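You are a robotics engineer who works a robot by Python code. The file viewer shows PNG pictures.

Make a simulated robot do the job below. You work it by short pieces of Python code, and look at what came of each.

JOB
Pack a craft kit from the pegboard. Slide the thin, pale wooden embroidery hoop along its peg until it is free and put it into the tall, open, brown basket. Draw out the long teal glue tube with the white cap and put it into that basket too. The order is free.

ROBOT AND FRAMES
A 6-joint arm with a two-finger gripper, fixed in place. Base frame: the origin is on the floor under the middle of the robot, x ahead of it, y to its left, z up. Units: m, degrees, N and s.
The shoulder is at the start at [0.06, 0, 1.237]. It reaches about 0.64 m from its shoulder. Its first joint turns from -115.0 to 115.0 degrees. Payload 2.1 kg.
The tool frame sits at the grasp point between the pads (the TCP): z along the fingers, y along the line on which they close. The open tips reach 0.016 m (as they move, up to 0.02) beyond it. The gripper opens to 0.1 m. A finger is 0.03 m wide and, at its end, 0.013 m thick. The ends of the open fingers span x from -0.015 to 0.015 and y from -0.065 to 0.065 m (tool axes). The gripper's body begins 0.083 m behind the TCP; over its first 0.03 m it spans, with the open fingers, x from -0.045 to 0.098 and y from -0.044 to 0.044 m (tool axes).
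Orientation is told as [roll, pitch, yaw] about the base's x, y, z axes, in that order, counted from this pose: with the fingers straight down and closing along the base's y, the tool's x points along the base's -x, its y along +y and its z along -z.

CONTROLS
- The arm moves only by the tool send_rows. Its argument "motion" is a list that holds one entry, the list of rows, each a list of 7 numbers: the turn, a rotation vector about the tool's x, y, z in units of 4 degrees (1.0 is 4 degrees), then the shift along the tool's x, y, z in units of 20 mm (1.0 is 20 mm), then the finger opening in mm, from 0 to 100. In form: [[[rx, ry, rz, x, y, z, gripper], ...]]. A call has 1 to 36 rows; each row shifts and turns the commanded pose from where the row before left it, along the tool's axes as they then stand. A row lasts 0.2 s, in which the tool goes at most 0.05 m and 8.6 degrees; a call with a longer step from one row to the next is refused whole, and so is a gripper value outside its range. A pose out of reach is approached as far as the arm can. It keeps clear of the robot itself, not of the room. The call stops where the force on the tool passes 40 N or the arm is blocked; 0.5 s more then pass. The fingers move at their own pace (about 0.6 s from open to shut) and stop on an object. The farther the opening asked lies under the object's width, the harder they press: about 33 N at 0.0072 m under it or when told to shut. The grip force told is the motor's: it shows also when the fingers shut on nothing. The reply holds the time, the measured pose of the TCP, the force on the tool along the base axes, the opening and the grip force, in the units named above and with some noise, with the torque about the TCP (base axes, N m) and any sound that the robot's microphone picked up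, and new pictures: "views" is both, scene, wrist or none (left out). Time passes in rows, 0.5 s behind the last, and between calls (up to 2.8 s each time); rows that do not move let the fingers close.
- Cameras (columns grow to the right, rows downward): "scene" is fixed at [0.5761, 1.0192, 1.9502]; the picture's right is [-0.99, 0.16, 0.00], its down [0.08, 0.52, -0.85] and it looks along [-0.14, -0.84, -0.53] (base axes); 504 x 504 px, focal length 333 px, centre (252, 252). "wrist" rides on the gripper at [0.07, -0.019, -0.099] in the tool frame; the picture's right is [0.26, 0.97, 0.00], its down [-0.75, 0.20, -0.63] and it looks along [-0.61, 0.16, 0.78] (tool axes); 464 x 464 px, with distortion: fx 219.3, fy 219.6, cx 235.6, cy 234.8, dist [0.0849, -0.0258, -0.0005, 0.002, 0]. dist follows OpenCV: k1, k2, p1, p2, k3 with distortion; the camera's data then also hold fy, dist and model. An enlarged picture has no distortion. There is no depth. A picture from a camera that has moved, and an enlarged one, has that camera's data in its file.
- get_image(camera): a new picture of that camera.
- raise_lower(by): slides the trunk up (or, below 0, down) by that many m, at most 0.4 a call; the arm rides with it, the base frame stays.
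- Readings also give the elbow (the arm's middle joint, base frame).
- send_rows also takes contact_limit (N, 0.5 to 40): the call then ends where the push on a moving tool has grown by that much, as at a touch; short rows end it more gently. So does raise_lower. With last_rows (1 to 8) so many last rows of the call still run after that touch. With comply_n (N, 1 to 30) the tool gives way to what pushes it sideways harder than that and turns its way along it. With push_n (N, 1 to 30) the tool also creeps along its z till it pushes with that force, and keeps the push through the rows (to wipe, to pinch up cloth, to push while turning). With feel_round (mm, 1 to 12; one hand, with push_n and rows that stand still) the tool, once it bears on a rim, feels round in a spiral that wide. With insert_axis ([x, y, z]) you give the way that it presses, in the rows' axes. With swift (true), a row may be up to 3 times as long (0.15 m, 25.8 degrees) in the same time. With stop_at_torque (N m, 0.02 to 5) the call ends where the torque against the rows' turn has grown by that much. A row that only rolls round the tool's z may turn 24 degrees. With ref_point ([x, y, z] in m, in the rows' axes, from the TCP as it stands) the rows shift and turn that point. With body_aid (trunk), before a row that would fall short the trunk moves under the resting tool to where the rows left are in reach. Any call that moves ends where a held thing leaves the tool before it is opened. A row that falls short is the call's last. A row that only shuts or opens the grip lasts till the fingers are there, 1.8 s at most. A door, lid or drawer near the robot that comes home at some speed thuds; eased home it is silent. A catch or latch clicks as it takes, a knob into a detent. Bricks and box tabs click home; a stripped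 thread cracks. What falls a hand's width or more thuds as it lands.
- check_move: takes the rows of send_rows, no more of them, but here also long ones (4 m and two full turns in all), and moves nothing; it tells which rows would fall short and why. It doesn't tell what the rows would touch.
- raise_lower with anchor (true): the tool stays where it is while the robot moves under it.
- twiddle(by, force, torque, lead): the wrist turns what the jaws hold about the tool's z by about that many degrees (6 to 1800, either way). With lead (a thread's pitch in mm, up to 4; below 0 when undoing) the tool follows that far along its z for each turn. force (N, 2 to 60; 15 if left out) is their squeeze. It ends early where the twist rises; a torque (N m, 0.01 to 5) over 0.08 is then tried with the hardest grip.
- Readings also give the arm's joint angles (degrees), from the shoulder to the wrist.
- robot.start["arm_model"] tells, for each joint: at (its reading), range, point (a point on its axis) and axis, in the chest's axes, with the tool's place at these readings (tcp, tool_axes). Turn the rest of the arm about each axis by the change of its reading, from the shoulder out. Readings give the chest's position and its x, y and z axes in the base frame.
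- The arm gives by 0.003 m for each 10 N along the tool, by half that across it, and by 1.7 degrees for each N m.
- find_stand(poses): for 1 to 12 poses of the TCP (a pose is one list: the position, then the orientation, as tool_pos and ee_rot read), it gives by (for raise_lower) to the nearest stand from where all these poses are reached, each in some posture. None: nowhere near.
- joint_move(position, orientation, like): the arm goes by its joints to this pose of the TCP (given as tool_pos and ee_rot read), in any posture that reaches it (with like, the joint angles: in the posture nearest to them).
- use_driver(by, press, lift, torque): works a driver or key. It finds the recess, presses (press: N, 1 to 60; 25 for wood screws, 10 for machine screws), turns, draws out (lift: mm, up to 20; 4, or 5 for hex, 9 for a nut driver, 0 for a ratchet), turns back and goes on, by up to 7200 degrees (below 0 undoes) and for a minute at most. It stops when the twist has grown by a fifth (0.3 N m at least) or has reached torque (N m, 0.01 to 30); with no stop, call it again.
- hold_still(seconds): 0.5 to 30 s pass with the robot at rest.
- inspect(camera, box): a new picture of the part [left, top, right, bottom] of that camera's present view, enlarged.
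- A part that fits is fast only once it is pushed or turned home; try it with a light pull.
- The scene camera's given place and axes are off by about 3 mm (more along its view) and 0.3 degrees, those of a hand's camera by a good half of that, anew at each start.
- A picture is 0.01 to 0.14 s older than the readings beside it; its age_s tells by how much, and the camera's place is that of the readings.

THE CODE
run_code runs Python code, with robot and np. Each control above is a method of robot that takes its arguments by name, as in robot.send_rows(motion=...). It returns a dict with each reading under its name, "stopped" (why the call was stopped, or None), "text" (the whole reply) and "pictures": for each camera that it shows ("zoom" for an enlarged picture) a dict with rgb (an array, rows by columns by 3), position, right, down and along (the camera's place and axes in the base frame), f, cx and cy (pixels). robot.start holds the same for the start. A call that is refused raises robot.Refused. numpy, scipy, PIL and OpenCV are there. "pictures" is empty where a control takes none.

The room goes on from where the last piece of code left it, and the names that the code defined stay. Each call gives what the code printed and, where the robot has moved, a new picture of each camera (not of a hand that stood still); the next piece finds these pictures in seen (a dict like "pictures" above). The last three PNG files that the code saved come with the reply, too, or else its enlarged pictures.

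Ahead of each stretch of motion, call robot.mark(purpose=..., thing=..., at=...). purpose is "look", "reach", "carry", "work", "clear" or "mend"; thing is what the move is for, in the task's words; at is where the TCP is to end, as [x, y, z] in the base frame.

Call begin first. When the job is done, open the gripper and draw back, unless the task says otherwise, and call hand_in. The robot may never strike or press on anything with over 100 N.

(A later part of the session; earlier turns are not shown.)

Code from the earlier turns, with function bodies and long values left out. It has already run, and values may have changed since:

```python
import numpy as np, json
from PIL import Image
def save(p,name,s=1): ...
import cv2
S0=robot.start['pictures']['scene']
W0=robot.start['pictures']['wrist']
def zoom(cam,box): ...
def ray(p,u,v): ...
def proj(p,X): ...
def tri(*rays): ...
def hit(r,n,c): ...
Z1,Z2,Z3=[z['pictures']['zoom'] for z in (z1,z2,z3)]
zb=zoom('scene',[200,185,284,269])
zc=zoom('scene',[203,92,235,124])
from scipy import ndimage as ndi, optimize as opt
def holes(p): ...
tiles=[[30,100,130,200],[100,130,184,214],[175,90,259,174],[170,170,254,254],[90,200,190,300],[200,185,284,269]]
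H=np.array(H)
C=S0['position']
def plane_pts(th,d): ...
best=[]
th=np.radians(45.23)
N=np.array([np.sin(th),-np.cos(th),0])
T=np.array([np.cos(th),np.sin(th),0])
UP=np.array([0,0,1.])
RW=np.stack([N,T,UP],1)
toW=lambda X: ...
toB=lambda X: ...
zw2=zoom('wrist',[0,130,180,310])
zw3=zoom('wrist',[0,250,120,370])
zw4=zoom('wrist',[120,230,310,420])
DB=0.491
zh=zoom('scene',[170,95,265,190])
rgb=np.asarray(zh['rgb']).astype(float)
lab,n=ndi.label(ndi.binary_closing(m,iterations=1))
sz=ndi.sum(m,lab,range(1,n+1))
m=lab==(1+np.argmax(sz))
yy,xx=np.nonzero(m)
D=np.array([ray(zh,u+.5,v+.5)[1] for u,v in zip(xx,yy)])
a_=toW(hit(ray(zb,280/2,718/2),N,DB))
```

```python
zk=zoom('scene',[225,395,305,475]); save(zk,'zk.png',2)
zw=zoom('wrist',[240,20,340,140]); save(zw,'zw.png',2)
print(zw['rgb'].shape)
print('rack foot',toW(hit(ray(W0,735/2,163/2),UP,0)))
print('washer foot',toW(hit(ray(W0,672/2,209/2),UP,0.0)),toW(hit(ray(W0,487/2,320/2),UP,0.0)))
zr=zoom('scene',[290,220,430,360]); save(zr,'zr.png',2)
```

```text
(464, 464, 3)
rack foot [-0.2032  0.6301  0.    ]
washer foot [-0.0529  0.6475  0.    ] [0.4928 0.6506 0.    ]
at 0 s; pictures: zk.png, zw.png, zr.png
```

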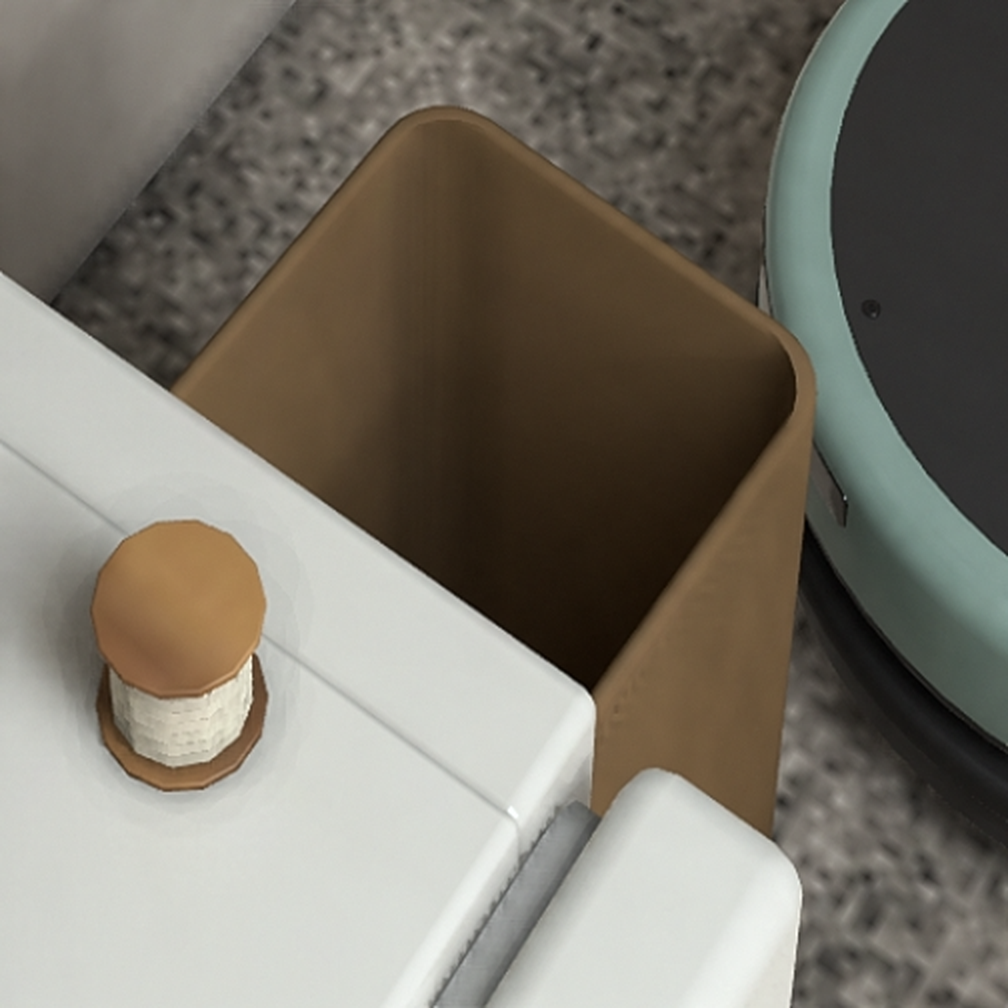

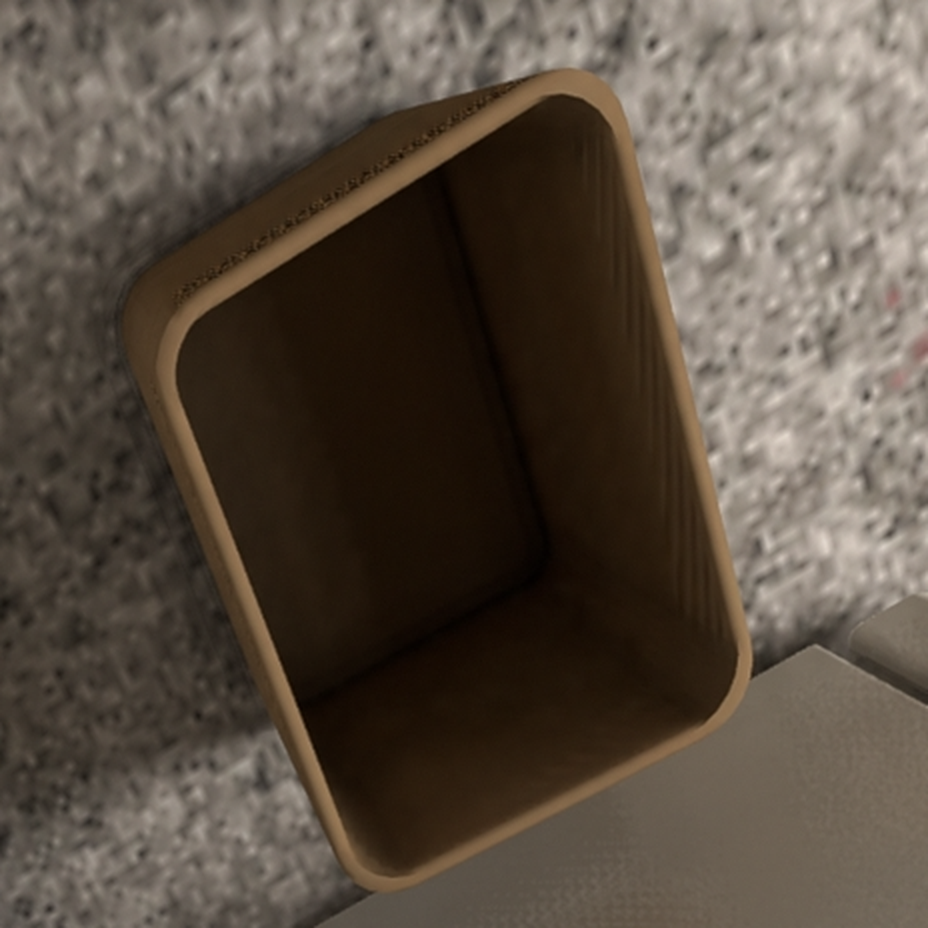

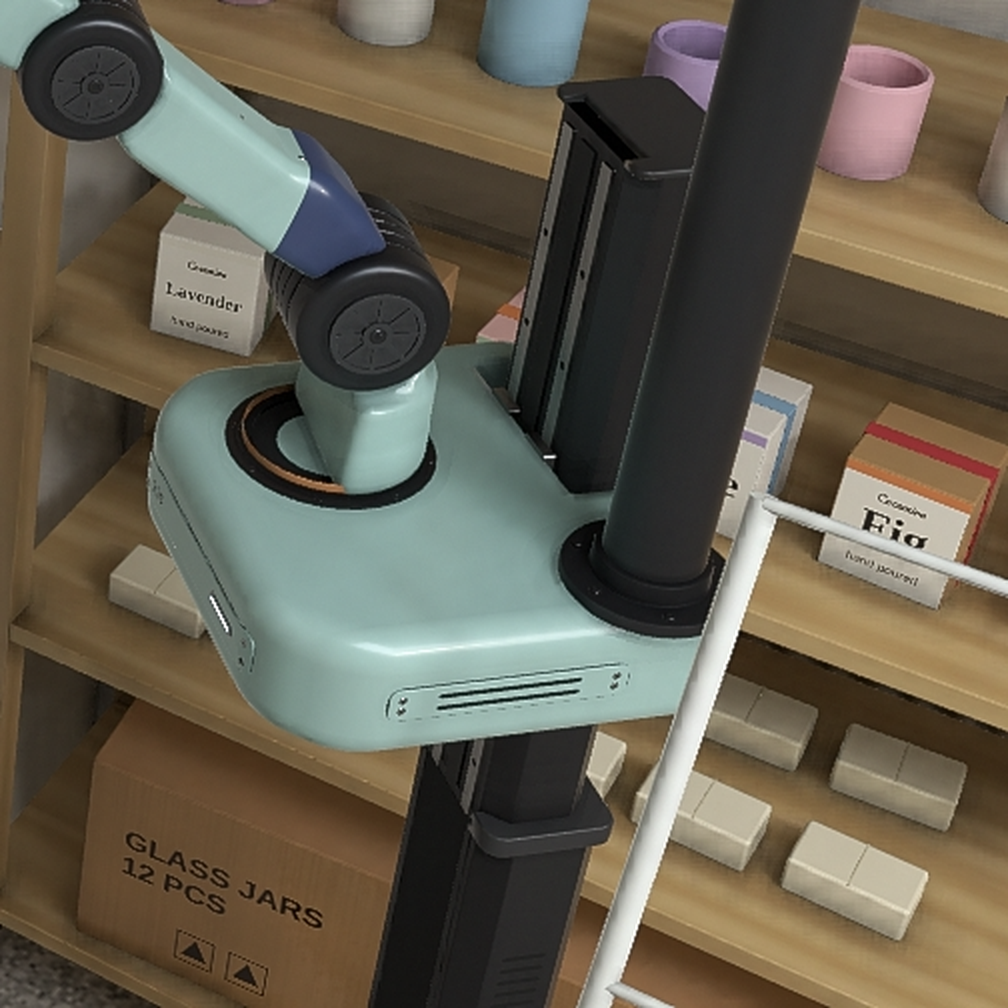

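```python
# inner rim edge points (2x pixel), by side: B (pegboard side), near, A (robot side), far
wr={'B':[(185,415),(235,540),(300,705),(340,825)],'near':[(210,308),(370,205),(530,102)],'A':[(622,160),(680,400),(733,620)],'far':[(420,868),(560,797),(695,730)]}
sc={'B':[(390,145),(300,258),(195,388)],'near':[(495,135),(630,232),(765,333)],'A':[(780,430),(690,548),(600,680)]}
fl={'A':[(442,190),(492,360),(540,525)],'far':[(310,705),(420,640),(525,582)]}
def resid(p,verbose=False):
    cd,ca,yaw,hw,hl,h=p
    e1=np.array([np.cos(yaw),np.sin(yaw)]); e2=np.array([-np.sin(yaw),np.cos(yaw)])
    r=[]
    for pic,dd in ((zw,wr),(zk,sc)):
        for s,pts in dd.items():
            for u,v in pts:
                X=toW(hit(ray(pic,u/2,v/2),UP,h))[:2]-[cd,ca]
                r.append({'B':X@e1-hw,'A':-X@e1-hw,'far':X@e2-hl,'near':-X@e2-hl}[s])
    return np.array(r)
r=opt.least_squares(resid,[0.17,0.4,0,0.08,0.13,0.4]); print(r.x,np.degrees(r.x[2]),np.round(r.fun,4))
BK=r.x
cd,ca,yaw,hw,hl,h=BK
e1=np.array([np.cos(yaw),np.sin(yaw)]); e2=np.array([-np.sin(yaw),np.cos(yaw)])
for s,pts in fl.items():
    for u,v in pts:
        X=toW(hit(ray(zw,u/2,v/2),UP,0.01))[:2]-[cd,ca]; print(s,X@e1,X@e2)
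for hh in (0.38,0.40,0.42):
    rr=opt.least_squares(lambda p:resid(list(p)+[hh])[:13],[0.17,0.4,0,0.08,0.13]); print(hh,rr.x,rr.cost)
# chest
print('shoulder ring',hit(ray(zr,330/2,445/2),[0,1,0],0))
for uv in [(150,440),(300,650),(400,650),(700,640),(180,385)]:
    print(uv,hit(ray(zr,uv[0]/2,uv[1]/2),UP,1.135))
```

```text
[ 0.1735  0.3866 -0.045   0.0919  0.1203  0.4094] -2.577285591633973 [-0.0015 -0.0021 -0.0026  0.      0.003   0.0033  0.0035  0.0025  0.0022
  0.0018 -0.001  -0.0002  0.0011  0.0035  0.0019  0.0006 -0.0022 -0.0028
 -0.0048 -0.0014 -0.0032 -0.002 ]
A -0.09260309776038098 -0.08473741782901364
A -0.09250764033630962 0.002472194718970254
A -0.09211683875515918 0.09525440842958352
far 0.07110402716986754 0.12176149515820299
far -0.005113312660450665 0.1198534656682131
far -0.07443581304299993 0.12021009328572116
0.38 [ 0.1681  0.391  -0.0505  0.0951  0.1258] 2.662950608548673e-06
0.4 [ 0.1705  0.387  -0.0505  0.0931  0.1231] 2.5529573984349144e-06
0.42 [ 0.1729  0.3829 -0.0505  0.0912  0.1205] 2.4452839860667486e-06
shoulder ring [0.0661 0.     1.1338]
(150, 440) [ 0.1656 -0.0192  1.135 ]
(300, 650) [0.1452 0.1622 1.135 ]
(400, 650) [0.0955 0.1702 1.135 ]
(700, 640) [-0.0573  0.1874  1.135 ]
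(180, 385) [ 0.1318 -0.068   1.135 ]
at 0 s; pictures: none, as the robot has not moved
```

```python
from scipy.spatial.transform import Rotation as Rot, Slerp
# tube from tangent planes (vertical cylinder)
def tan_res(p,obs):
    r=[]
    for pic,u,v,sgn in obs:
        o,d=ray(pic,u,v); o=toW(o)[:2]; d=toW(d)[:2]; d/=np.linalg.norm(d)
        q=p[:2]-o; r.append(abs(d[0]*q[1]-d[1]*q[0])-p[2])
    return np.array(r)
obs=[(zb,375/2,200/2,1),(zb,385/2,500/2,1),(zb,394/2,760/2,1),(zb,510/2,195/2,1),(zb,520/2,785/2,1),(zw2,2/2,658/2,1),(zw2,140/2,535/2,1),(zw2,270/2,420/2,1)]
for d0,a0 in [(0.447,0.175),(0.43,0.196)]:
    r=opt.least_squares(tan_res,[d0,a0,0.022],args=(obs,)); print(r.x,r.fun)
# small brown hoop
for nm,uv in dict(top=(368,98),bot=(347,305),left=(306,215),right=(415,185)).items():
    print('brown',nm,toW(hit(ray(Z1,*uv),N,0.455)))
# rack
print('foot in scene',proj(S0,toB([-0.2032,0.6301,0]))*2)
r1=ray(W0,735/2,163/2); r2=ray(W0,925/2,42/2); nn=np.cross(r1[1],r2[1]); 
for uv in [(793,582),(720,810),(655,1000),(687,768),(686,950)]:
    X=hit(ray(S0,uv[0]/2,uv[1]/2),nn,nn@r1[0]); print(uv,X,toW(X))
AM=robot.start['arm_model']
Q0=np.array(AM['at']); PTS=np.array(AM['point']); AX=np.array(AM['axis']); RNG=np.array(AM['range'])
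def fk(q,ch):
    R=np.eye(3); p=np.zeros(3); pts=[]
    for i in range(7):
        pts.append(R@PTS[i]+p+ch)
        if i==2: continue
        Ri=Rot.from_rotvec(AX[i]/np.linalg.norm(AX[i])*np.radians(q[i]-Q0[i])).as_matrix()
        p=p+R@(PTS[i]-Ri@PTS[i]); R=R@Ri
    return R@np.array(AM['tcp'])+p+ch, R@np.array(AM['tool_axes']).T, np.array(pts)
IDX=[0,1,3,4,5,6]
def ik(P,R,chz,q0):
    ch=np.array([-0.0004,0.0013,chz])
    def f(x):
        q=np.zeros(7); q[IDX]=x; p,r,_=fk(q,ch)
        return np.r_[(p-P)*5,Rot.from_matrix(r@R.T).as_rotvec()]
    s=opt.least_squares(f,np.clip(np.array(q0)[IDX],RNG[IDX,0]+.01,RNG[IDX,1]-.01),bounds=(RNG[IDX,0],RNG[IDX,1]),x_scale=50)
    q=np.zeros(7); q[IDX]=s.x
    return q,np.linalg.norm(s.fun)
R00=np.diag([-1.,1,-1])
def rpy2R(e): return Rot.from_euler('xyz',e,degrees=True).as_matrix()@R00
def R2rpy(R): return Rot.from_matrix(R@R00.T).as_euler('xyz',degrees=True)
print(fk(Q0,np.array([-0.0004,0.0013,1.2371]))[:2])
```

```text
[0.4371 0.1879 0.0219] [-0.0002  0.      0.0001 -0.0001  0.0001 -0.0001 -0.      0.0002]
[0.4371 0.1879 0.0219] [-0.0002  0.      0.0001 -0.0001  0.0001 -0.0001 -0.      0.0002]
brown top [ 0.455  -0.0217  1.7909]
brown bot [0.455  0.0104 1.5988]
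brown left [0.455  0.0817 1.6987]
brown right [ 0.455 -0.115  1.698]
foot in scene [[ 599.7018 1164.2248]]
(793, 582) [-0.0048  0.2757  1.2936] [-0.1976  0.1924  1.2936]
(720, 810) [0.0895 0.3791 0.8801] [-0.2035  0.3321  0.8801]
(655, 1000) [0.1924 0.4815 0.4512] [-0.2025  0.4773  0.4512]
(687, 768) [0.1326 0.3193 0.9246] [-0.1308  0.32    0.9246]
(686, 950) [0.1427 0.4635 0.5896] [-0.2251  0.4296  0.5896]
(array([ 0.4095, -0.0391,  1.2388]), array([[-1.    ,  0.    ,  0.0001],
       [ 0.    ,  1.    ,  0.    ],
       [-0.0001,  0.    , -1.    ]]))
at 0 s; pictures: none, as the robot has not moved
```

```python
BKc=np.array([0.172,0.386]); BKy=np.radians(-2.8); BKw,BKl,BKh=0.092,0.1215,0.41
def bk_axes():
    return np.array([np.cos(BKy),np.sin(BKy),0]),np.array([-np.sin(BKy),np.cos(BKy),0])
def bk_pt(u,v,z):
    e1,e2=bk_axes(); return np.r_[BKc,0]+u*e1+v*e2+np.array([0,0,z])
def bk_dist(Xw):
    e1,e2=bk_axes(); Q=Xw-np.r_[BKc,0]; u=np.abs(Q@e1); v=np.abs(Q@e2); rc=0.02
    qx=u-(BKw-rc); qy=v-(BKl-rc)
    s=np.hypot(np.maximum(qx,0),np.maximum(qy,0))+np.minimum(np.maximum(qx,qy),0)-rc
    sh=np.abs(s-0.004)-0.004
    dz=Xw[:,2]-BKh
    return np.where(dz>0,np.hypot(np.maximum(sh,0),dz),sh)
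def box_dist(Xw,lo,hi):
    q=np.maximum(np.array(lo)-Xw,Xw-np.array(hi)); return np.linalg.norm(np.maximum(q,0),axis=1)+np.minimum(q.max(1),0)
def ring_dist(Xw,c,R,r):
    Q=Xw-np.array(c); return np.hypot(np.hypot(Q[:,1],Q[:,2])-R,Q[:,0])-r
def grid(xs,ys,zs): return np.array([[x,y,z,0] for x in xs for y in ys for z in zs])
def hand_pts(w):
    f=[]
    for z in np.linspace(0.02,-0.083,9):
        s=np.clip(-(z+0.005)/0.078,0,1); yo=(w/2+0.015)*(1-s)+0.044*s
        for sg in (1,-1):
            for x in (-0.015,0.015): f.append([x,sg*yo,z,0])
    return dict(fing=np.array(f),body=np.r_[grid([-0.027,0.027],[-0.044,0.044],[-0.083,-0.113]),grid([-0.045],[-0.025,0.025],[-0.083,-0.13])],
      cam=grid([0.05,0.098],[-0.044,0.005],[-0.083,-0.125]),
      wrist=np.array([[0,0,z,0.038] for z in np.linspace(-0.12,-0.2,6)]+[[0,0,-0.22,0.048]]))
def parts(Pw,Rw,w,q=None,chz=None,held=None):
    d={k:np.c_[Pw+v[:,:3]@Rw.T,v[:,3]] for k,v in hand_pts(w).items()}
    if held is not None: d['held']=np.c_[Pw+held[:,:3]@Rw.T,held[:,3]]
    if q is not None:
        J=toW(fk(q,np.array([-0.0004,0.0013,chz]))[2])
        d['fore']=np.r_[np.c_[np.linspace(J[5],J[4],8),np.full(8,0.036)],np.c_[np.linspace(J[4],J[3],4),np.full(4,0.04)],[np.r_[J[3],0.05]]]
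        d['upper']=np.c_[np.linspace(J[3],J[1],8),np.full(8,0.04)]
    return d
HOOP=np.array([0.459,0.258,1.665]); HR=0.120
OBS=dict(board=lambda X:0.491-X[:,0], basket=bk_dist, washer=lambda X:box_dist(X,[-0.1,0.62,0],[0.5,1.3,0.9]),
  red=lambda X:box_dist(X,[0.383,0.04,1.19],[0.5,0.222,1.24]), blue=lambda X:box_dist(X,[0.385,0.28,1.19],[0.5,0.8,1.245]),
  brown=lambda X:ring_dist(X,[0.455,-0.015,1.697],0.098,0.016), big=lambda X:ring_dist(X,[0.455,0.6,1.65],0.15,0.02),
  hoop=lambda X:ring_dist(X,HOOP,HR,0.005), tube=lambda X:np.hypot(np.maximum(np.hypot(X[:,0]-0.437,X[:,1]-0.188)-0.022,0),np.maximum(np.maximum(X[:,2]-1.47,1.2-X[:,2]),0)))
def clear(d,skip=(),lim=0.04):
    out={}
    for o,f in OBS.items():
        if o in skip: continue
        for k,v in d.items():
            c=(f(v[:,:3])-v[:,3]).min()
            if c<lim: out[o+'/'+k]=round(float(c),3)
    return out
def tiltR(az,phi):   # wall-frame tool axes: fingers down, leaning by phi so that they point toward azimuth az
    return Rot.from_euler('z',az,degrees=True).as_matrix()@Rot.from_euler('y',-phi,degrees=True).as_matrix()@R00
TUBE=np.array([0.437,0.188]); GZ=1.418; PHI=38; AZ=15
Rg=tiltR(AZ,PHI); print(Rg)
def tube_held(gz,phi):
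    R=tiltR(0,phi); zs=np.linspace(1.198+0.0,1.44,14)
    return np.r_[np.c_[np.c_[0*zs,0*zs,zs-gz]@R,np.full(14,0.022)],[np.r_[np.array([0,0,1.46-gz])@R,0.012]]]
TH=tube_held(GZ,PHI)
q=Q0
for nm,P in [('pre',np.r_[TUBE-0.085*np.array([np.cos(np.radians(AZ)),np.sin(np.radians(AZ))]),GZ+0.02]),('grasp',np.r_[TUBE,GZ]),('lift',np.r_[TUBE-[0.008,0.002],GZ+0.06])]:
    q,e=ik(toB(P),RW@Rg,1.355,q); print(nm,q.round(1),round(e,4),clear(parts(P,Rg,0.07,q,1.355)))
for az in (105,110,115,120):
  for chz in (0.52,0.58,0.63):
    P=bk_pt(-0.04,0.07,0.228); R=tiltR(az,PHI)
    q,e=ik(toB(P),RW@R,chz,[-40,90,0,70,0,60,0]); print(az,chz,q.round(0),round(e,4),clear(parts(P,R,0.06,q,chz,TH)))
```

```text
[[-0.7612 -0.2588  0.5947]
 [-0.204   0.9659  0.1593]
 [-0.6157  0.     -0.788 ]]
pre [19.  -7.3  0.  95.6 -8.2 54.4 13.3] 0.0 {}
grasp [22.2 15.   0.  74.1 -5.8 53.3  9.5] 0.0 {'board/fing': 0.018, 'tube/fing': 0.027, 'tube/wrist': 0.029}
lift [21.9 19.5  0.  49.4 -5.  73.4  7.7] 0.0 {'board/fing': 0.026, 'hoop/body': 0.037, 'tube/fing': 0.028}
105 0.52 [ -21.   67.    0.   93.  113.   25. -148.] 0.0 {'basket/fing': 0.002, 'basket/body': 0.019, 'basket/wrist': 0.015, 'basket/held': 0.03, 'basket/fore': 0.021}
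105 0.58 [ -21.   81.    0.   80.  118.   26. -153.] 0.0 {'basket/fing': 0.002, 'basket/body': 0.019, 'basket/wrist': 0.015, 'basket/held': 0.03, 'basket/fore': 0.022}
105 0.63 [-21.  95.   0.  65. -66. -25.  31.] 0.0 {'basket/fing': 0.002, 'basket/body': 0.019, 'basket/wrist': 0.015, 'basket/held': 0.03, 'basket/fore': 0.021}
110 0.52 [ -19.   68.    0.   89.  101.   27. -141.] 0.0 {'basket/fing': 0.001, 'basket/body': 0.023, 'basket/cam': 0.032, 'basket/wrist': 0.019, 'basket/held': 0.03, 'basket/fore': 0.023}
110 0.58 [ -19.   82.    0.   77.  105.   27. -146.] 0.0 {'basket/fing': 0.001, 'basket/body': 0.023, 'basket/cam': 0.032, 'basket/wrist': 0.019, 'basket/held': 0.03, 'basket/fore': 0.025}
110 0.63 [-19.  97.   0.  60. -79. -27.  39.] 0.0 {'basket/fing': 0.001, 'basket/body': 0.023, 'basket/cam': 0.032, 'basket/wrist': 0.019, 'basket/held': 0.03, 'basket/fore': 0.023}
115 0.52 [ -18.   69.    0.   85.   90.   29. -135.] 0.0 {'basket/fing': 0.001, 'basket/body': 0.027, 'basket/cam': 0.021, 'basket/wrist': 0.021, 'basket/held': 0.03, 'basket/fore': 0.026}
115 0.58 [ -18.   84.    0.   72.   93.   29. -139.] 0.0 {'basket/fing': 0.001, 'basket/body': 0.027, 'basket/cam': 0.021, 'basket/wrist': 0.021, 'basket/held': 0.03, 'basket/fore': 0.027}
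115 0.63 [ -18.   99.    0.   55.   88.   29. -133.] 0.0 {'basket/fing': 0.001, 'basket/body': 0.027, 'basket/cam': 0.021, 'basket/wrist': 0.021, 'basket/held': 0.03, 'basket/fore': 0.026}
120 0.52 [ -17.   71.    0.   81.   80.   32. -130.] 0.0 {'basket/fing': 0.001, 'basket/body': 0.031, 'basket/cam': 0.011, 'basket/wrist': 0.011, 'basket/held': 0.03, 'basket/fore': 0.023}
120 0.58 [ -17.   86.    0.   67.   82.   32. -133.] 0.0 {'basket/fing': 0.001, 'basket/body': 0.031, 'basket/cam': 0.011, 'basket/wrist': 0.011, 'basket/held': 0.03, 'basket/fore': 0.023}
120 0.63 [ -17.  101.    0.   47.   76.   33. -125.] 0.0 {'basket/fing': 0.001, 'basket/body': 0.031, 'basket/cam': 0.011, 'basket/wrist': 0.011, 'basket/held': 0.03, 'basket/fore': 0.023}
at 0 s; pictures: none, as the robot has not moved
```

```python
def minbk(d): return min((bk_dist(v[:,:3])-v[:,3]).min() for v in d.values())
res=[]
for az in (88,92,96,100):
  for u in (-0.032,-0.036,-0.04):
    for v in (0.072,0.078,0.083):
        P=bk_pt(u,v,0.228); R=tiltR(az,PHI)
        res.append((round(minbk(parts(P,R,0.054,held=TH)),4),az,u,v,round(-u*.829+v*.559,3)))
res.sort(reverse=True); print(res[:12])
def hoop_held(phi,delta=0.003):
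    s,c=np.sin(np.radians(phi)),np.cos(np.radians(phi))
    m=np.array([0,s,c]); cen=np.array([0,0,delta])+HR*m
    al=np.radians(np.arange(0,360,7.5))
    return np.c_[cen+HR*(np.cos(al)[:,None]*m+np.sin(al)[:,None]*np.array([1,0,0])),np.full(len(al),0.005)],cen
def hoop_grasp(phi,ang,delta=0.003,H=None):   # ang: degrees below the horizontal on the robot's side
    H=HOOP if H is None else H
    s,c=np.sin(np.radians(phi)),np.cos(np.radians(phi))
    m=np.array([0,np.cos(np.radians(ang)),np.sin(np.radians(ang))]); n=np.array([1.,0,0])
    z=s*n+c*m; y=-c*n+s*m; x=np.cross(y,z)
    return H-HR*m-delta*z,np.stack([x,y,z],1)
def hoop_place(phi,beta,psi,gam,u,v,delta=0.003):
    _,R=hoop_grasp(phi,-90+gam,delta)
    Rt=Rot.from_euler('z',np.degrees(BKy)-beta,degrees=True).as_matrix()@Rot.from_euler('y',psi,degrees=True).as_matrix()
    R=Rt@R; cen=hoop_held(phi,delta)[1]
    c=bk_pt(u,v,0.008+0.005+HR*np.cos(np.radians(psi)))
    return c-R@cen,R
TB=bk_pt(-0.036,0.078,0)
def tube2(X): return np.hypot(np.maximum(np.hypot(X[:,0]-TB[0],X[:,1]-TB[1])-0.022,0),np.maximum(X[:,2]-0.28,0))
for phi in (18,22,26,30):
    HH=hoop_held(phi)[0]
    def cost(p):
        P,R=hoop_place(phi,*p); c=[]
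        for dz in (0,0.1,0.2):
            d=parts(P+[0,0,dz],R,0.03,held=HH)
            for v in d.values(): c+= [bk_dist(v[:,:3])-v[:,3], tube2(v[:,:3])-v[:,3]]
        c=np.concatenate(c); return 0.001*np.log(np.exp(-c/0.001).sum())
    s=opt.minimize(lambda x:cost(x*[10,10,10,.01,.01]),[3.4,1,0,0,0],method='Nelder-Mead',options=dict(initial_simplex=np.array([3.4,1,0,0,0])+np.r_[np.zeros((1,5)),0.4*np.eye(5)]))
    p=s.x*[10,10,10,.01,.01]; P,R=hoop_place(phi,*p)
    q,e=ik(toB(P),RW@R,0.58,[-20,80,0,70,0,50,0])
    print(phi,p,-s.fun,P,q.round(0),round(e,4),clear(parts(P,R,0.03,q,0.58,HH)))
    for ang in (35,45,55):
        P,R=hoop_grasp(phi,ang); q,e=ik(toB(P),RW@R,1.355,[45,30,0,70,-120,80,0])
        print('    ',ang,P,q.round(0),round(e,4),clear(parts(P,R,0.024,q,1.355),skip=('tube',)))
```

```text
[(np.float64(0.0159), 92, -0.032, 0.078, 0.07), (np.float64(0.0139), 88, -0.032, 0.078, 0.07), (np.float64(0.0138), 88, -0.032, 0.083, 0.073), (np.float64(0.0134), 100, -0.032, 0.072, 0.067), (np.float64(0.0132), 96, -0.032, 0.078, 0.07), (np.float64(0.0121), 92, -0.036, 0.078, 0.073), (np.float64(0.0116), 96, -0.032, 0.072, 0.067), (np.float64(0.0109), 92, -0.032, 0.083, 0.073), (np.float64(0.0109), 92, -0.036, 0.083, 0.076), (np.float64(0.0108), 96, -0.036, 0.078, 0.073), (np.float64(0.0108), 96, -0.036, 0.072, 0.07), (np.float64(0.0107), 100, -0.032, 0.078, 0.07)]
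18 [34.7443  3.2932 -3.2686  0.     -0.    ] 0.015120720868458282 [0.1812 0.3878 0.2553] [-30.  88.   0.  37. -14.  64.  29.] 0.0 {'basket/body': 0.03, 'basket/cam': 0.019, 'basket/wrist': 0.034, 'basket/held': 0.018}
     35 [0.4581 0.1574 1.5945] [  14.    7.    0.  116. -164.   68. -152.] 0.8525 {'board/fing': 0.001, 'board/body': 0.017, 'board/cam': 0.017, 'board/wrist': 0.032, 'brown/body': 0.024, 'brown/wrist': 0.04, 'hoop/fing': 0.022}
     45 [0.4581 0.1711 1.5781] [  14.   25.    0.  111. -164.   93. -137.] 0.7426 {'board/fing': 0.001, 'board/body': 0.017, 'board/cam': 0.017, 'board/wrist': 0.032, 'hoop/fing': 0.022}
     55 [0.4581 0.1875 1.5644] [  14.   36.    0.  102. -164.  104. -128.] 0.6065 {'board/fing': 0.001, 'board/body': 0.017, 'board/cam': 0.017, 'board/wrist': 0.032, 'hoop/fing': 0.022}
22 [34.6718  4.8041 -3.8104  0.     -0.    ] 0.014869906959395938 [0.1842 0.3869 0.2548] [-31.  94.   0.  25. -15.  72.  29.] 0.0 {'basket/body': 0.03, 'basket/cam': 0.019, 'basket/wrist': 0.031, 'basket/held': 0.018}
     35 [0.4579 0.1574 1.5946] [  14.    5.    0.  116. -164.   63. -154.] 0.7943 {'board/fing': 0.001, 'board/body': 0.023, 'board/cam': 0.023, 'brown/body': 0.024, 'hoop/fing': 0.022}
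     45 [0.4579 0.1712 1.5782] [  14.   21.    0.  113. -164.   89. -140.] 0.6926 {'board/fing': 0.001, 'board/body': 0.023, 'board/cam': 0.023, 'hoop/fing': 0.022}
     55 [0.4579 0.1876 1.5644] [  14.   33.    0.  105. -164.  100. -130.] 0.5625 {'board/fing': 0.001, 'board/body': 0.023, 'board/cam': 0.023, 'hoop/fing': 0.022}
26 [34.6183  6.3005 -4.2668  0.      0.    ] 0.014580142606377485 [0.1872 0.3859 0.254 ] [-32.  98.   0.  16. -17.  77.  28.] 0.0134 {'basket/fing': 0.04, 'basket/body': 0.03, 'basket/cam': 0.018, 'basket/wrist': 0.026, 'basket/held': 0.017, 'basket/fore': 0.039}
     35 [0.4577 0.1575 1.5946] [  15.    3.    0.  115. -164.   58. -156.] 0.7353 {'board/fing': 0.0, 'board/body': 0.03, 'board/cam': 0.03, 'brown/body': 0.025, 'hoop/fing': 0.022}
     45 [0.4577 0.1712 1.5782] [  14.   18.    0.  114. -164.   84. -142.] 0.6412 {'board/fing': 0.0, 'board/body': 0.03, 'board/cam': 0.03, 'hoop/fing': 0.022}
     55 [0.4577 0.1876 1.5645] [  14.   30.    0.  108. -164.   97. -132.] 0.5175 {'board/fing': 0.0, 'board/body': 0.03, 'board/cam': 0.03, 'hoop/fing': 0.022}
30 [34.5171  8.0226 -4.3487  0.     -0.    ] 0.014188256790715968 [0.1901 0.3839 0.2531] [-32.  99.   0.  16. -19.  78.  29.] 0.023 {'basket/fing': 0.037, 'basket/body': 0.03, 'basket/cam': 0.018, 'basket/wrist': 0.021, 'basket/held': 0.017, 'basket/fore': 0.033}
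     35 [0.4575 0.1576 1.5947] [  16.    1.    0.  115. -164.   54. -157.] 0.6758 {'board/fing': 0.0, 'board/body': 0.037, 'board/cam': 0.037, 'brown/body': 0.027, 'hoop/fing': 0.022}
     45 [0.4575 0.1713 1.5783] [  14.   15.    0.  115. -164.   79. -144.] 0.5887 {'board/fing': 0.0, 'board/body': 0.037, 'board/cam': 0.037, 'hoop/fing': 0.022}
     55 [0.4575 0.1877 1.5646] [  14.   27.    0.  110. -164.   93. -134.] 0.4716 {'board/fing': 0.0, 'board/body': 0.037, 'board/cam': 0.037, 'hoop/fing': 0.022}
at 0 s; pictures: none, as the robot has not moved
```

```python
for phi in (20,24):
    for ang in (35,45,55):
        P,R=hoop_grasp(phi,ang); q,e=ik(toB(P),RW@R,1.355,[45,30,0,70,120,80,0])
        print(phi,ang,P,q.round(0),round(e,4),clear(parts(P,R,0.024,q,1.355),skip=('tube',)))
LAST=robot.start
def cur():
    return toW(np.array(LAST['tool_pos'])), RW.T@rpy2R(LAST['ee_rot'])
def chz(): return LAST['chest position'][2]
from scipy.interpolate import CubicSpline, PchipInterpolator
from scipy.spatial.transform import RotationSpline
def smooth_path(wps,vmax=0.035,wmax=6.5,ease=True,nmin=2):
    """wps: list of (P,R,grip mm); one flowing path with eased ends"""
    Ps=np.array([w[0] for w in wps]); Rs=Rot.from_matrix(np.array([w[1] for w in wps])); G=np.array([w[2] for w in wps],float)
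    seg=np.maximum(np.linalg.norm(np.diff(Ps,axis=0),axis=1)/vmax,np.degrees((Rs[:-1].inv()*Rs[1:]).magnitude())/wmax)
    s=np.r_[0,np.cumsum(np.maximum(seg,1e-3))]
    fp=PchipInterpolator(s,Ps) if len(wps)>2 else (lambda t: Ps[0]+np.outer(t/s[-1],Ps[1]-Ps[0]))
    fr=RotationSpline(s,Rs) if len(wps)>2 else Slerp(s,Rs)
    n=max(int(np.ceil(s[-1]+(1.5 if ease else 0))),nmin)
    w=np.ones(n)
    if ease and n>=5: w[[0,-1]]=0.45; w[[1,-2]]=0.8
    t=np.clip(np.cumsum(w)/w.sum()*s[-1],0,s[-1])
    return list(zip(fp(t),fr(t).as_matrix(),np.interp(t,s,G)))
def to_rows(path,start=None):
    P,R=cur() if start is None else start; rows=[]
    for Pn,Rn,g in path:
        rv=np.degrees(Rot.from_matrix(R.T@Rn).as_rotvec())/4; sh=R.T@(Pn-P)/0.02
        rows.append([float(x) for x in np.r_[rv,sh,np.clip(g,0,100)]]); P,R=Pn,Rn
    return rows
def audit(path,cz,q=None,held=None,skip=(),lim=0.03,show=True):
    q=np.array(LAST['joint angles']) if q is None else q; worst={}; qs=[]; emax=0
    for P,R,g in path:
        q,e=ik(toB(P),RW@R,cz,q); qs.append(q); emax=max(emax,e)
        for k,v in clear(parts(P,R,g/1000,q,cz,held),skip,lim).items(): worst[k]=min(v,worst.get(k,9))
    qs=np.array(qs)
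    if show: print(np.round(qs[:,IDX]).astype(int).tolist())
    print('n',len(path),'ik err',round(emax,4),'max dq',np.abs(np.diff(qs,axis=0)).max(0).round(1) if len(qs)>1 else 0,worst)
    return qs[-1]
def show(r):
    global LAST
    LAST=r; P,R=cur()
    print('stopped:',r['stopped'],'| W pos',P,'| F',r['wrist_force'],'M',r['moment'],'| grip',r['grip_width'],r['grip_force'],'| q',r['joint angles'],'| chest',r['chest position'][2])
    ex=[l for l in r['text'].split('\n') if not l.startswith(('t:','tool_pos','ee_rot','wrist_force','moment','grip_','joint angles','elbow','trunk travel','chest'))]
    if ex: print(ex)
uaz=np.array([np.cos(np.radians(AZ)),np.sin(np.radians(AZ)),0])
P0,R0=cur(); P0u=P0+[0,0,0.115]
Ppre=np.r_[TUBE,GZ+0.012]-0.085*uaz
path=smooth_path([(P0u,R0,100),(Ppre,Rg,72)])
audit(path,1.352)
```

```text
20 35 [0.458  0.1574 1.5946] [  54.   34.    0.   77.  125.   89. -102.] 0.0 {'board/fing': 0.001, 'board/body': 0.02, 'board/cam': 0.02, 'board/wrist': 0.036, 'brown/body': 0.024, 'hoop/fing': 0.022}
20 45 [0.458  0.1712 1.5782] [  48.   37.    0.   85.  137.   95. -110.] 0.0 {'board/fing': 0.001, 'board/body': 0.02, 'board/cam': 0.02, 'board/wrist': 0.036, 'hoop/fing': 0.022}
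20 55 [0.458  0.1876 1.5644] [  40.   41.    0.   88.  149.  101. -115.] 0.0 {'board/fing': 0.001, 'board/body': 0.02, 'board/cam': 0.02, 'board/wrist': 0.036, 'hoop/fing': 0.022}
24 35 [0.4578 0.1575 1.5946] [  53.   29.    0.   84.  127.   87. -104.] 0.0 {'board/fing': 0.0, 'board/body': 0.027, 'board/cam': 0.027, 'brown/body': 0.025, 'hoop/fing': 0.022}
24 45 [0.4578 0.1712 1.5782] [  47.   33.    0.   91.  138.   92. -112.] 0.0 {'board/fing': 0.0, 'board/body': 0.027, 'board/cam': 0.027, 'hoop/fing': 0.022}
24 55 [0.4578 0.1876 1.5645] [  40.   37.    0.   94.  151.   99. -116.] 0.0 {'board/fing': 0.0, 'board/body': 0.027, 'board/cam': 0.027, 'hoop/fing': 0.022}
[[8, 34, 47, 0, 97, -6], [9, 27, 57, -1, 90, -4], [10, 20, 66, -2, 83, -2], [12, 13, 74, -3, 76, 1], [14, 8, 81, -4, 70, 3], [15, 2, 86, -5, 65, 6], [17, -2, 91, -6, 60, 9], [18, -6, 95, -7, 55, 12], [19, -7, 97, -8, 53, 14]]
n 9 ik err 0.0 max dq [1.6 7.3 0.  9.7 1.4 7.1 3.1] {}
at 0 s; pictures: none, as the robot has not moved
```

```python
robot.mark(purpose='reach',thing='long teal glue tube with the white cap',at=[float(x) for x in toB(np.r_[TUBE,GZ])])
show(robot.raise_lower(by=0.115))
P0,R0=cur()
path=smooth_path([(P0,R0,100),(Ppre,Rg,72)])
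rows=to_rows(path)
print(robot.check_move(motion=[rows])['text'])
show(robot.send_rows(motion=[rows]))
print(Ppre, np.degrees(Rot.from_matrix(cur()[1].T@Rg).as_rotvec()))
```

```text
stopped: None | W pos [0.32   0.261  1.3529] | F [0.2, 0.1, 0.6] M [0.02, 0.01, -0.01] | grip 0.1001 0.0 | q [6.5, 39.4, 0.0, 38.6, 0.0, 102.0, -6.5] | chest 1.3533
every row is in reach
stopped: None | W pos [0.3537 0.1665 1.4302] | F [-0.6, -0.3, -0.1] M [0.03, 0.01, 0.0] | grip 0.0717 0.1 | q [18.9, -8.1, 0.0, 97.9, -8.2, 53.0, 13.6] | chest 1.3533
["joints allow a turn about the tool's z of: [160.0, -180.0]"]
[0.3549 0.166  1.43  ] [ 0.1431 -0.      0.0552]
at 4 s; pictures: scene, wrist
```

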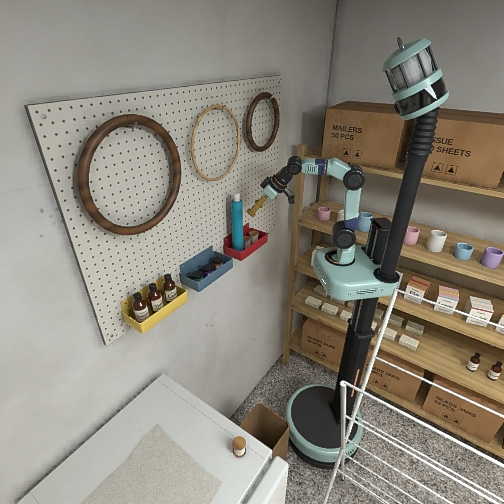

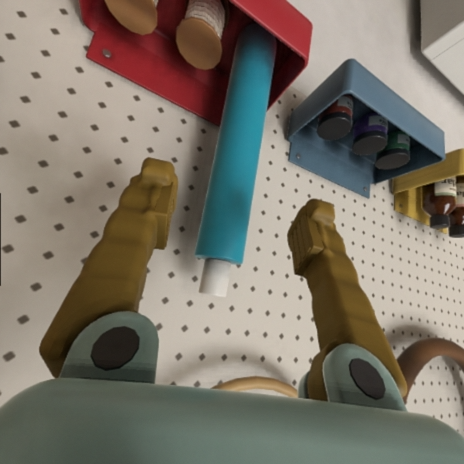

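```python
W1=seen['wrist']; S1=seen['scene']
zt=zoom('wrist',[130,130,330,330]); 
zu=zoom('wrist',[130,0,330,200]); 
zs=zoom('scene',[205,180,295,270])
def overlay(p,pts,name,s=2,col=(255,0,255)):
    im=np.array(Image.fromarray(np.asarray(p['rgb']).astype(np.uint8)).resize((p['rgb'].shape[1]*s,p['rgb'].shape[0]*s),Image.LANCZOS))
    X=toB(pts); ok=((X-p['position'])@p['along'])>0.01
    for u,v in proj(p,X[ok]):
        if abs(u)<5000 and abs(v)<5000: cv2.circle(im,(int(round(u*s)),int(round(v*s))),1,col,-1)
    Image.fromarray(im).save(name)
def circ(c,r,n=48): 
    a=np.linspace(0,2*np.pi,n,endpoint=False); return np.array(c)+r*np.c_[np.cos(a),np.sin(a),0*a]
pts=np.r_[circ([*TUBE,1.44],0.022),circ([*TUBE,1.47],0.012),circ([*TUBE,1.198],0.022),circ([*TUBE,1.32],0.022)]
overlay(zt,pts,'zt.png'); overlay(zu,pts,'zu.png'); overlay(zs,pts,'zs.png')
```

```text
at 4 s; pictures: zt.png, zu.png, zs.png
```

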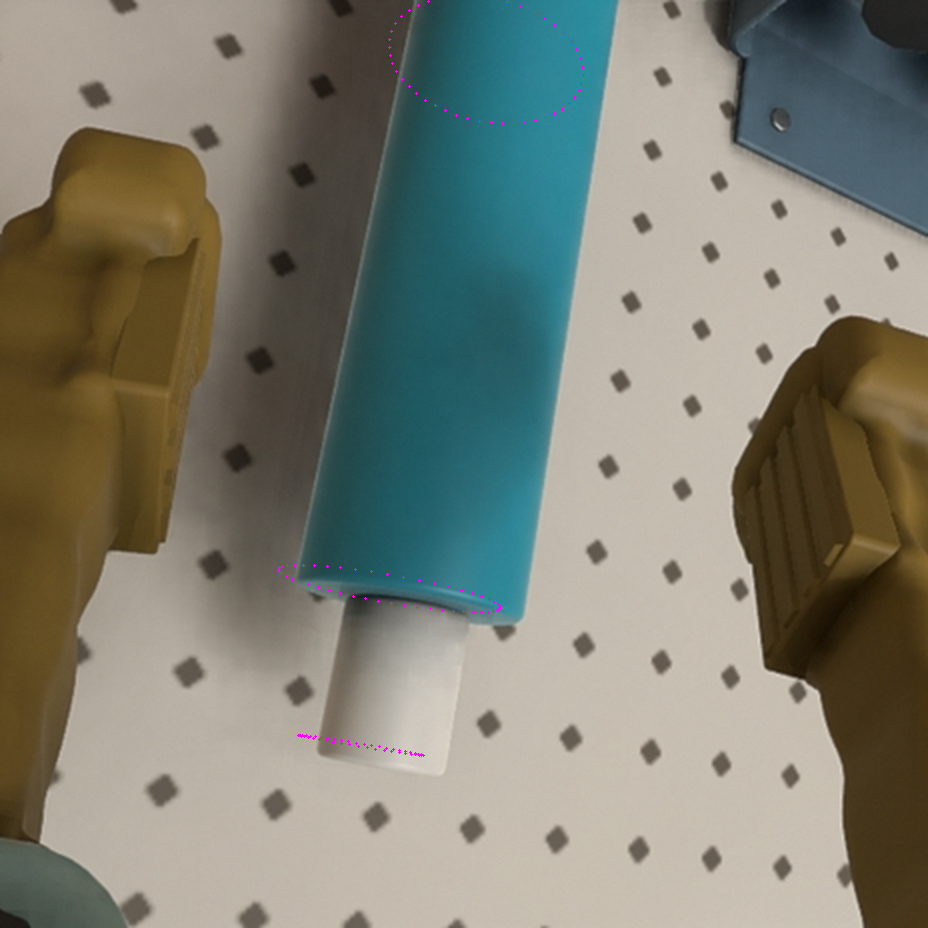

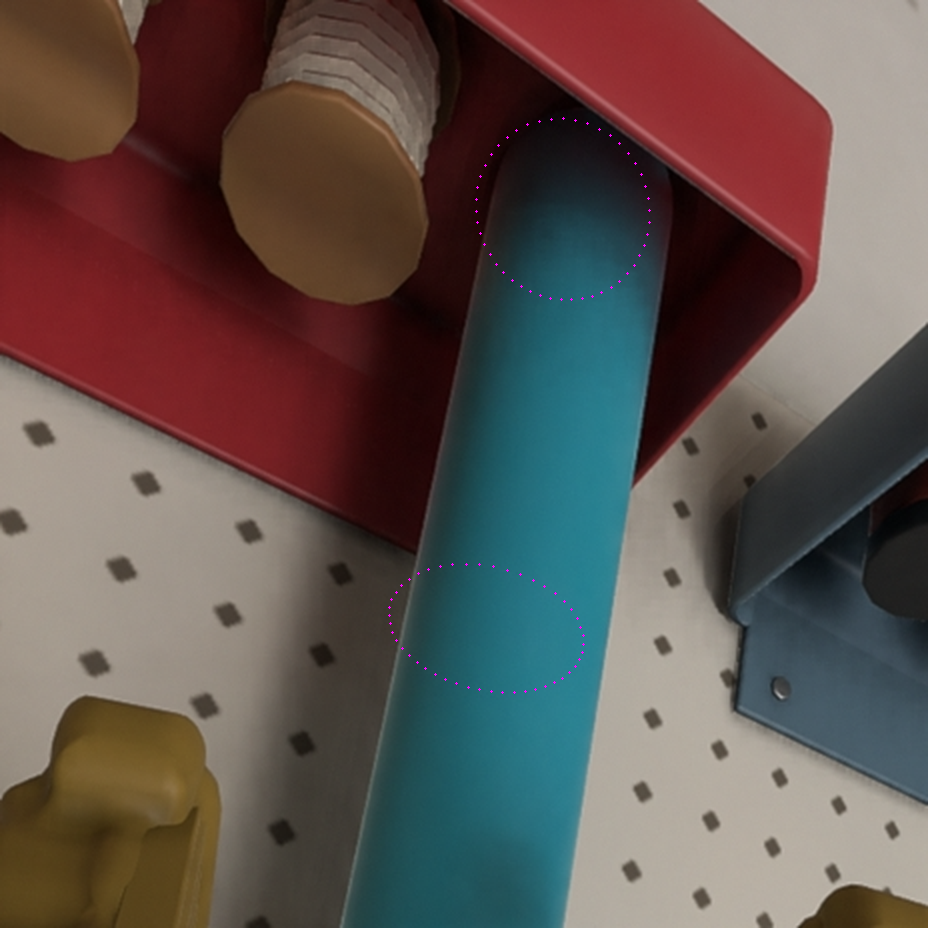

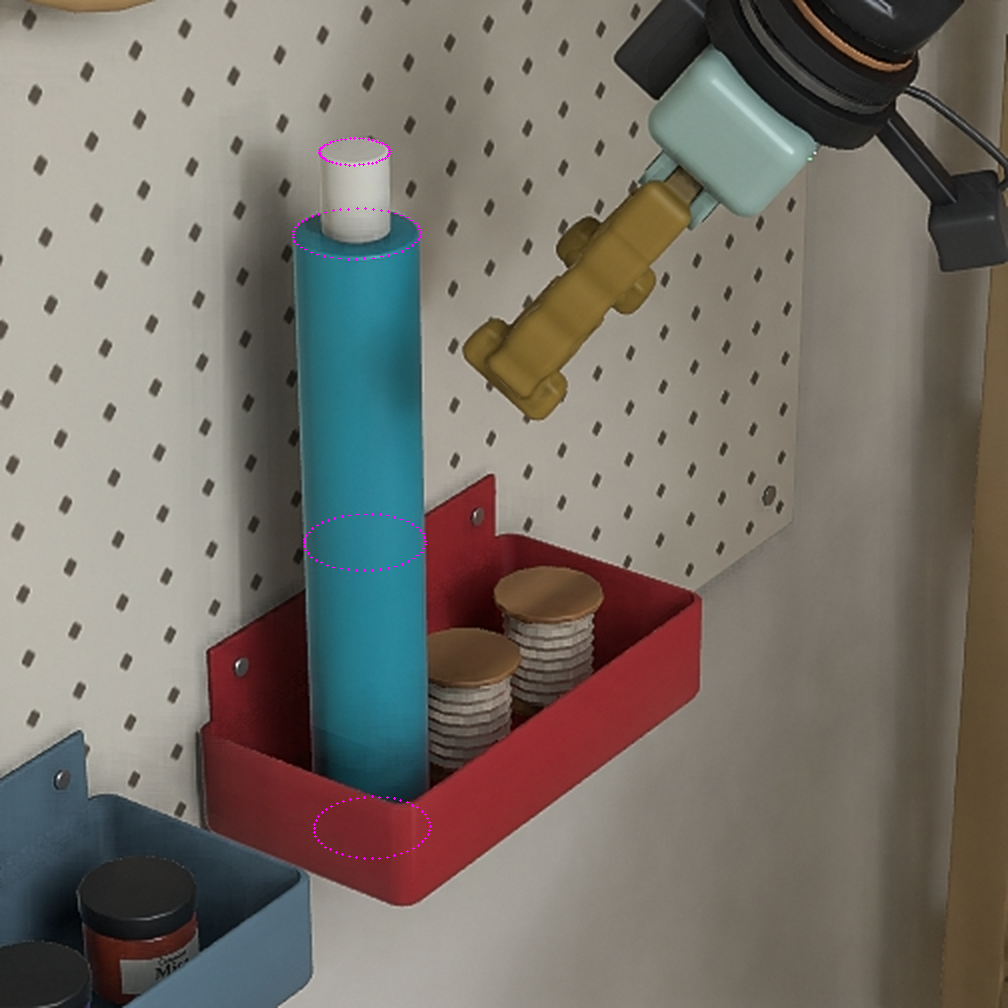

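```python
obs=[(zs,295/2,245/2,1),(zs,313/2,760/2,1),(zs,421/2,240/2,1),(zs,429/2,770/2,1),
     (zt,298/2,572/2,1),(zt,413/2,5/2,1),(zt,525/2,612/2,1),(zt,618/2,5/2,1),(zu,492/2,205/2,1),(zu,668/2,230/2,1)]
r=opt.least_squares(tan_res,[0.437,0.19,0.022],args=(obs,)); print(r.x,r.fun); TUBE2=r.x[:2]
X,e=tri(ray(zs,355/2,151/2),ray(zt,381/2,764/2)); print('cap top',toW(X),e)
# board from wrist holes
def holes2(p,amin=12,amax=400):
    g=np.asarray(p['rgb']).astype(float).mean(2); bg=ndi.median_filter(g,35)
    m=(g<0.68*bg)&(bg>110); lab,n=ndi.label(m); out=[]
    for i,sl in enumerate(ndi.find_objects(lab),1):
        mm=lab[sl]==i; a=mm.sum(); h,w=mm.shape
        if amin<a<amax and h<28 and w<28 and a>0.4*h*w and sl[0].start>0 and sl[1].start>0 and sl[0].stop<g.shape[0] and sl[1].stop<g.shape[1]:
            sl2=tuple(slice(max(s.start-4,0),s.stop+4) for s in sl); ring=g[sl2][lab[sl2]!=i]
            if np.percentile(ring,5)<0.66*np.median(ring): continue
            yy,xx=np.nonzero(mm); out.append((xx.mean()+sl[1].start+.5,yy.mean()+sl[0].start+.5))
    return np.array(out)
def board_fit(pics):
    Hs=np.array([ray(z,u,v)[1] for z in pics for u,v in holes2(z)]); o=pics[0]['position']; out=[]
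    for dth in np.arange(-1.5,1.51,0.25):
        t_=th+np.radians(dth); n=np.array([np.sin(t_),-np.cos(t_),0]); t=np.array([np.cos(t_),np.sin(t_),0])
        for dist in np.arange(0.491-N@o-0.012,0.491-N@o+0.012,0.0005):
            X=o+Hs*(dist/(Hs@n))[:,None]
            sa=np.exp(2j*np.pi*(X@t)/0.025).mean(); sz=np.exp(2j*np.pi*X[:,2]/0.025).mean()
            out.append((abs(sa)+abs(sz),dth,dist+N@o,np.angle(sa)/2/np.pi*0.025,np.angle(sz)/2/np.pi*0.025))
    out.sort(reverse=True); print(len(Hs),np.round(out[:3],4))
zl=zoom('wrist',[0,20,180,200]); zh1=zoom('wrist',[170,290,320,440])
board_fit([zt,zu,zl,zh1])
a,z=plane_pts(th,0.494); print('scene phase',np.angle(np.exp(2j*np.pi*a/0.025).mean())/2/np.pi*.025,np.angle(np.exp(2j*np.pi*z/0.025).mean())/2/np.pi*.025)
def ringpts(c,R,n=180):
    a=np.linspace(0,2*np.pi,n,endpoint=False); return np.array(c)+R*np.c_[0*a,np.cos(a),np.sin(a)]
overlay(zh1,ringpts(HOOP,HR),'zh1.png')
```

```text
[0.4336 0.1916 0.0221] [-0.0004 -0.0004 -0.0004 -0.0006  0.0004  0.0006  0.0002  0.0006 -0.0001
  0.0001]
cap top [0.4338 0.1916 1.4724] [0.0005, 0.0005]
115 [[ 1.903  -0.25    0.4835 -0.0102  0.0117]
 [ 1.9028 -0.25    0.483  -0.0104  0.0118]
 [ 1.9022 -0.5     0.483  -0.0079  0.0117]]
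scene phase 0.007450116226726503 0.0071890092267588735
at 4 s; pictures: zh1.png
```

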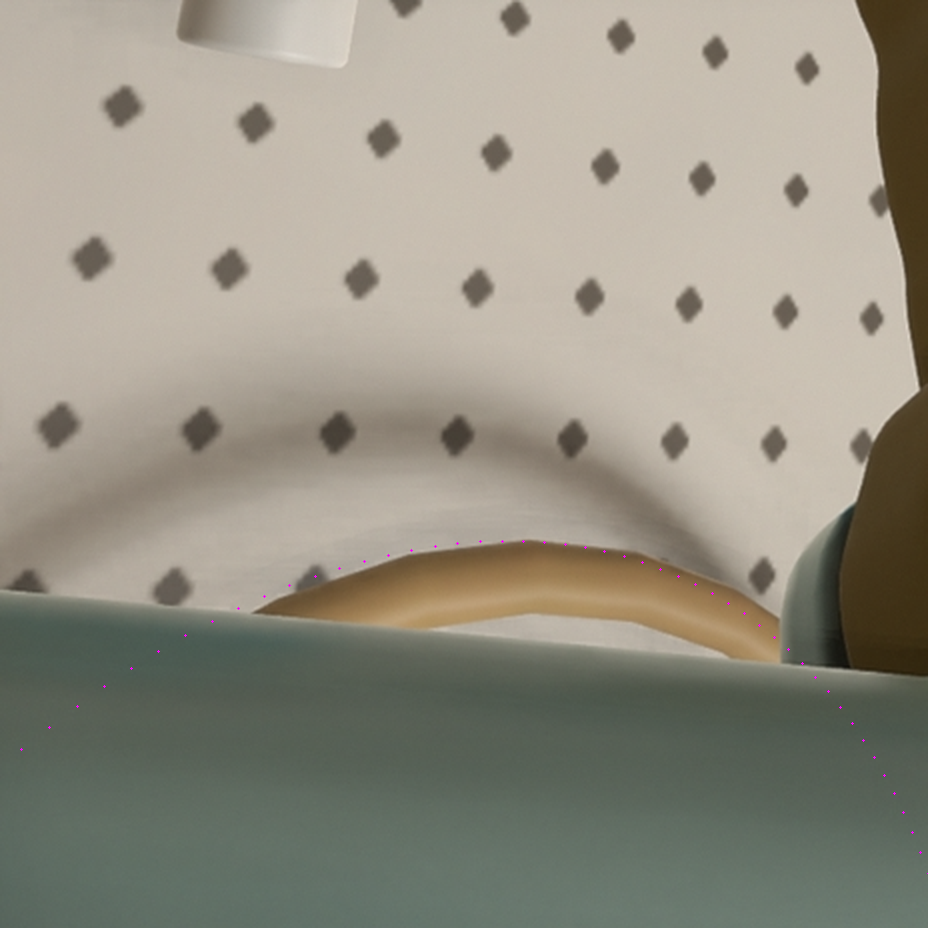

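```python
X,e=tri(ray(zs,62/2,779/2),ray(zt,780/2,119/2)); print('blue rivet',toW(X),e)
X,e=tri(ray(zs,477/2,516/2),ray(W1,107.5,52.5)); print('red rivet',toW(X),e)
# views: dict(pos, axes, dirs in camera frame, idx)
def camR(p): 
    M=np.stack([p['right'],p['down'],p['along']],1); U,_,Vt=np.linalg.svd(M); return U@Vt
def mkview(kind,p,dirs,d,a0,z0,pitch=0.025,tol=0.005):
    o=p['position']; X=toW(o+dirs*((d-N@o)/(dirs@N))[:,None])
    ia=np.round((X[:,1]-a0)/pitch); iz=np.round((X[:,2]-z0)/pitch)
    ok=np.hypot(X[:,1]-a0-ia*pitch,X[:,2]-z0-iz*pitch)<tol
    Rc=camR(p); print(kind,ok.sum(),'of',len(ok))
    return dict(kind=kind,o=o,R=Rc,dc=dirs[ok]@Rc,ia=ia[ok]-10,iz=iz[ok]-56)
V=[mkview('s',S0,H,0.494,0.00745,0.0072)]
D1=np.array([ray(z,u,v)[1] for z in [zt,zu,zl,zh1] for u,v in holes2(z)])
V.append(mkview('w',W1,D1,0.4835,0.0124,0.0117))
D0=np.array([ray(zw3,112/2,339/2)[1],ray(zw3,188/2,714/2)[1]])
V.append(mkview('w',W0,D0,0.4835,0.0124,0.0117))
def vpose(x,k):
    v=V[k]; c=x[7:13] if v['kind']=='s' else x[13:19]+x[19+6*k:25+6*k]
    return v['o']+v['R']@c[:3], v['R']@Rot.from_rotvec(c[3:]).as_matrix()
def ba_res(x):
    d,dth,pa,pz,a0,z0,lean=x[:7]; r=[]
    for k,v in enumerate(V):
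        o,Rc=vpose(x,k)
        a=a0+v['ia']*pa; z=z0+v['iz']*pz
        Xw=np.c_[d-dth*(a-0.25)+lean*(z-1.5),a,z]
        c=(toB(Xw)-o)@Rc; c/=np.linalg.norm(c,axis=1)[:,None]
        r.append(((c-v['dc'])/(0.0008 if v['kind']=='s' else 0.002)).ravel())
    r+=[x[7:10]/[0.003,0.003,0.005],x[10:13]/np.radians(0.3),x[13:16]/0.0017,x[16:19]/np.radians(0.17),[lean/0.001]]
    for k in range(len(V)): r+=[x[19+6*k:22+6*k]/0.0005,x[22+6*k:25+6*k]/np.radians(0.1)]
    return np.concatenate(r)
def ba():
    x0=np.r_[0.487,0,0.025,0.025,0.26,1.41,0,np.zeros(12+6*len(V))]
    s=opt.least_squares(ba_res,x0,loss='soft_l1',f_scale=2.0,x_scale=0.001)
    cov=np.linalg.inv(s.jac.T@s.jac)
    print('board',s.x[:7].round(5),'sd',np.sqrt(np.diag(cov))[:6].round(5),'\nscene',s.x[7:10],np.degrees(s.x[10:13]),'wrist',s.x[13:16],np.degrees(s.x[16:19]),'rms',np.sqrt(np.mean(s.fun**2)))
    return s.x
XB=ba()
def fix(p,kind):
    c=XB[7:13] if kind=='s' else XB[13:19]
    R=camR(p); R2=R@Rot.from_rotvec(c[3:]).as_matrix(); q=dict(p)
    q['position']=p['position']+R@c[:3]; q['right'],q['down'],q['along']=R2.T; return q
obs2=[(fix(p,'s' if p is zs else 'w'),u,v,s) for p,u,v,s in obs]
r=opt.least_squares(tan_res,[0.437,0.19,0.022],args=(obs2,)); print(r.x,r.fun)
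```

```text
blue rivet [0.4815 0.3063 1.2602] [0.0018, 0.0018]
red rivet [0.4835 0.0537 1.2572] [0.0028, 0.0028]
s 710 of 714
w 111 of 115
w 2 of 2
board [ 0.4832 -0.0048  0.0248  0.0247  0.261   1.4129  0.0001] sd [0.0019 0.0021 0.0001 0.0001 0.0016 0.0016] 
scene [ 0.0007 -0.0004  0.0003] [0.0177 0.1809 0.1967] wrist [-0.0003  0.0007  0.0011] [-0.0409 -0.0443 -0.1072] rms 0.2673856069451986
[0.4287 0.1892 0.0216] [-0.0002  0.0001  0.0002 -0.0002 -0.0001  0.0004  0.0002  0.0003 -0.0002
 -0.0004]
at 4 s; pictures: none, as the robot has not moved
```

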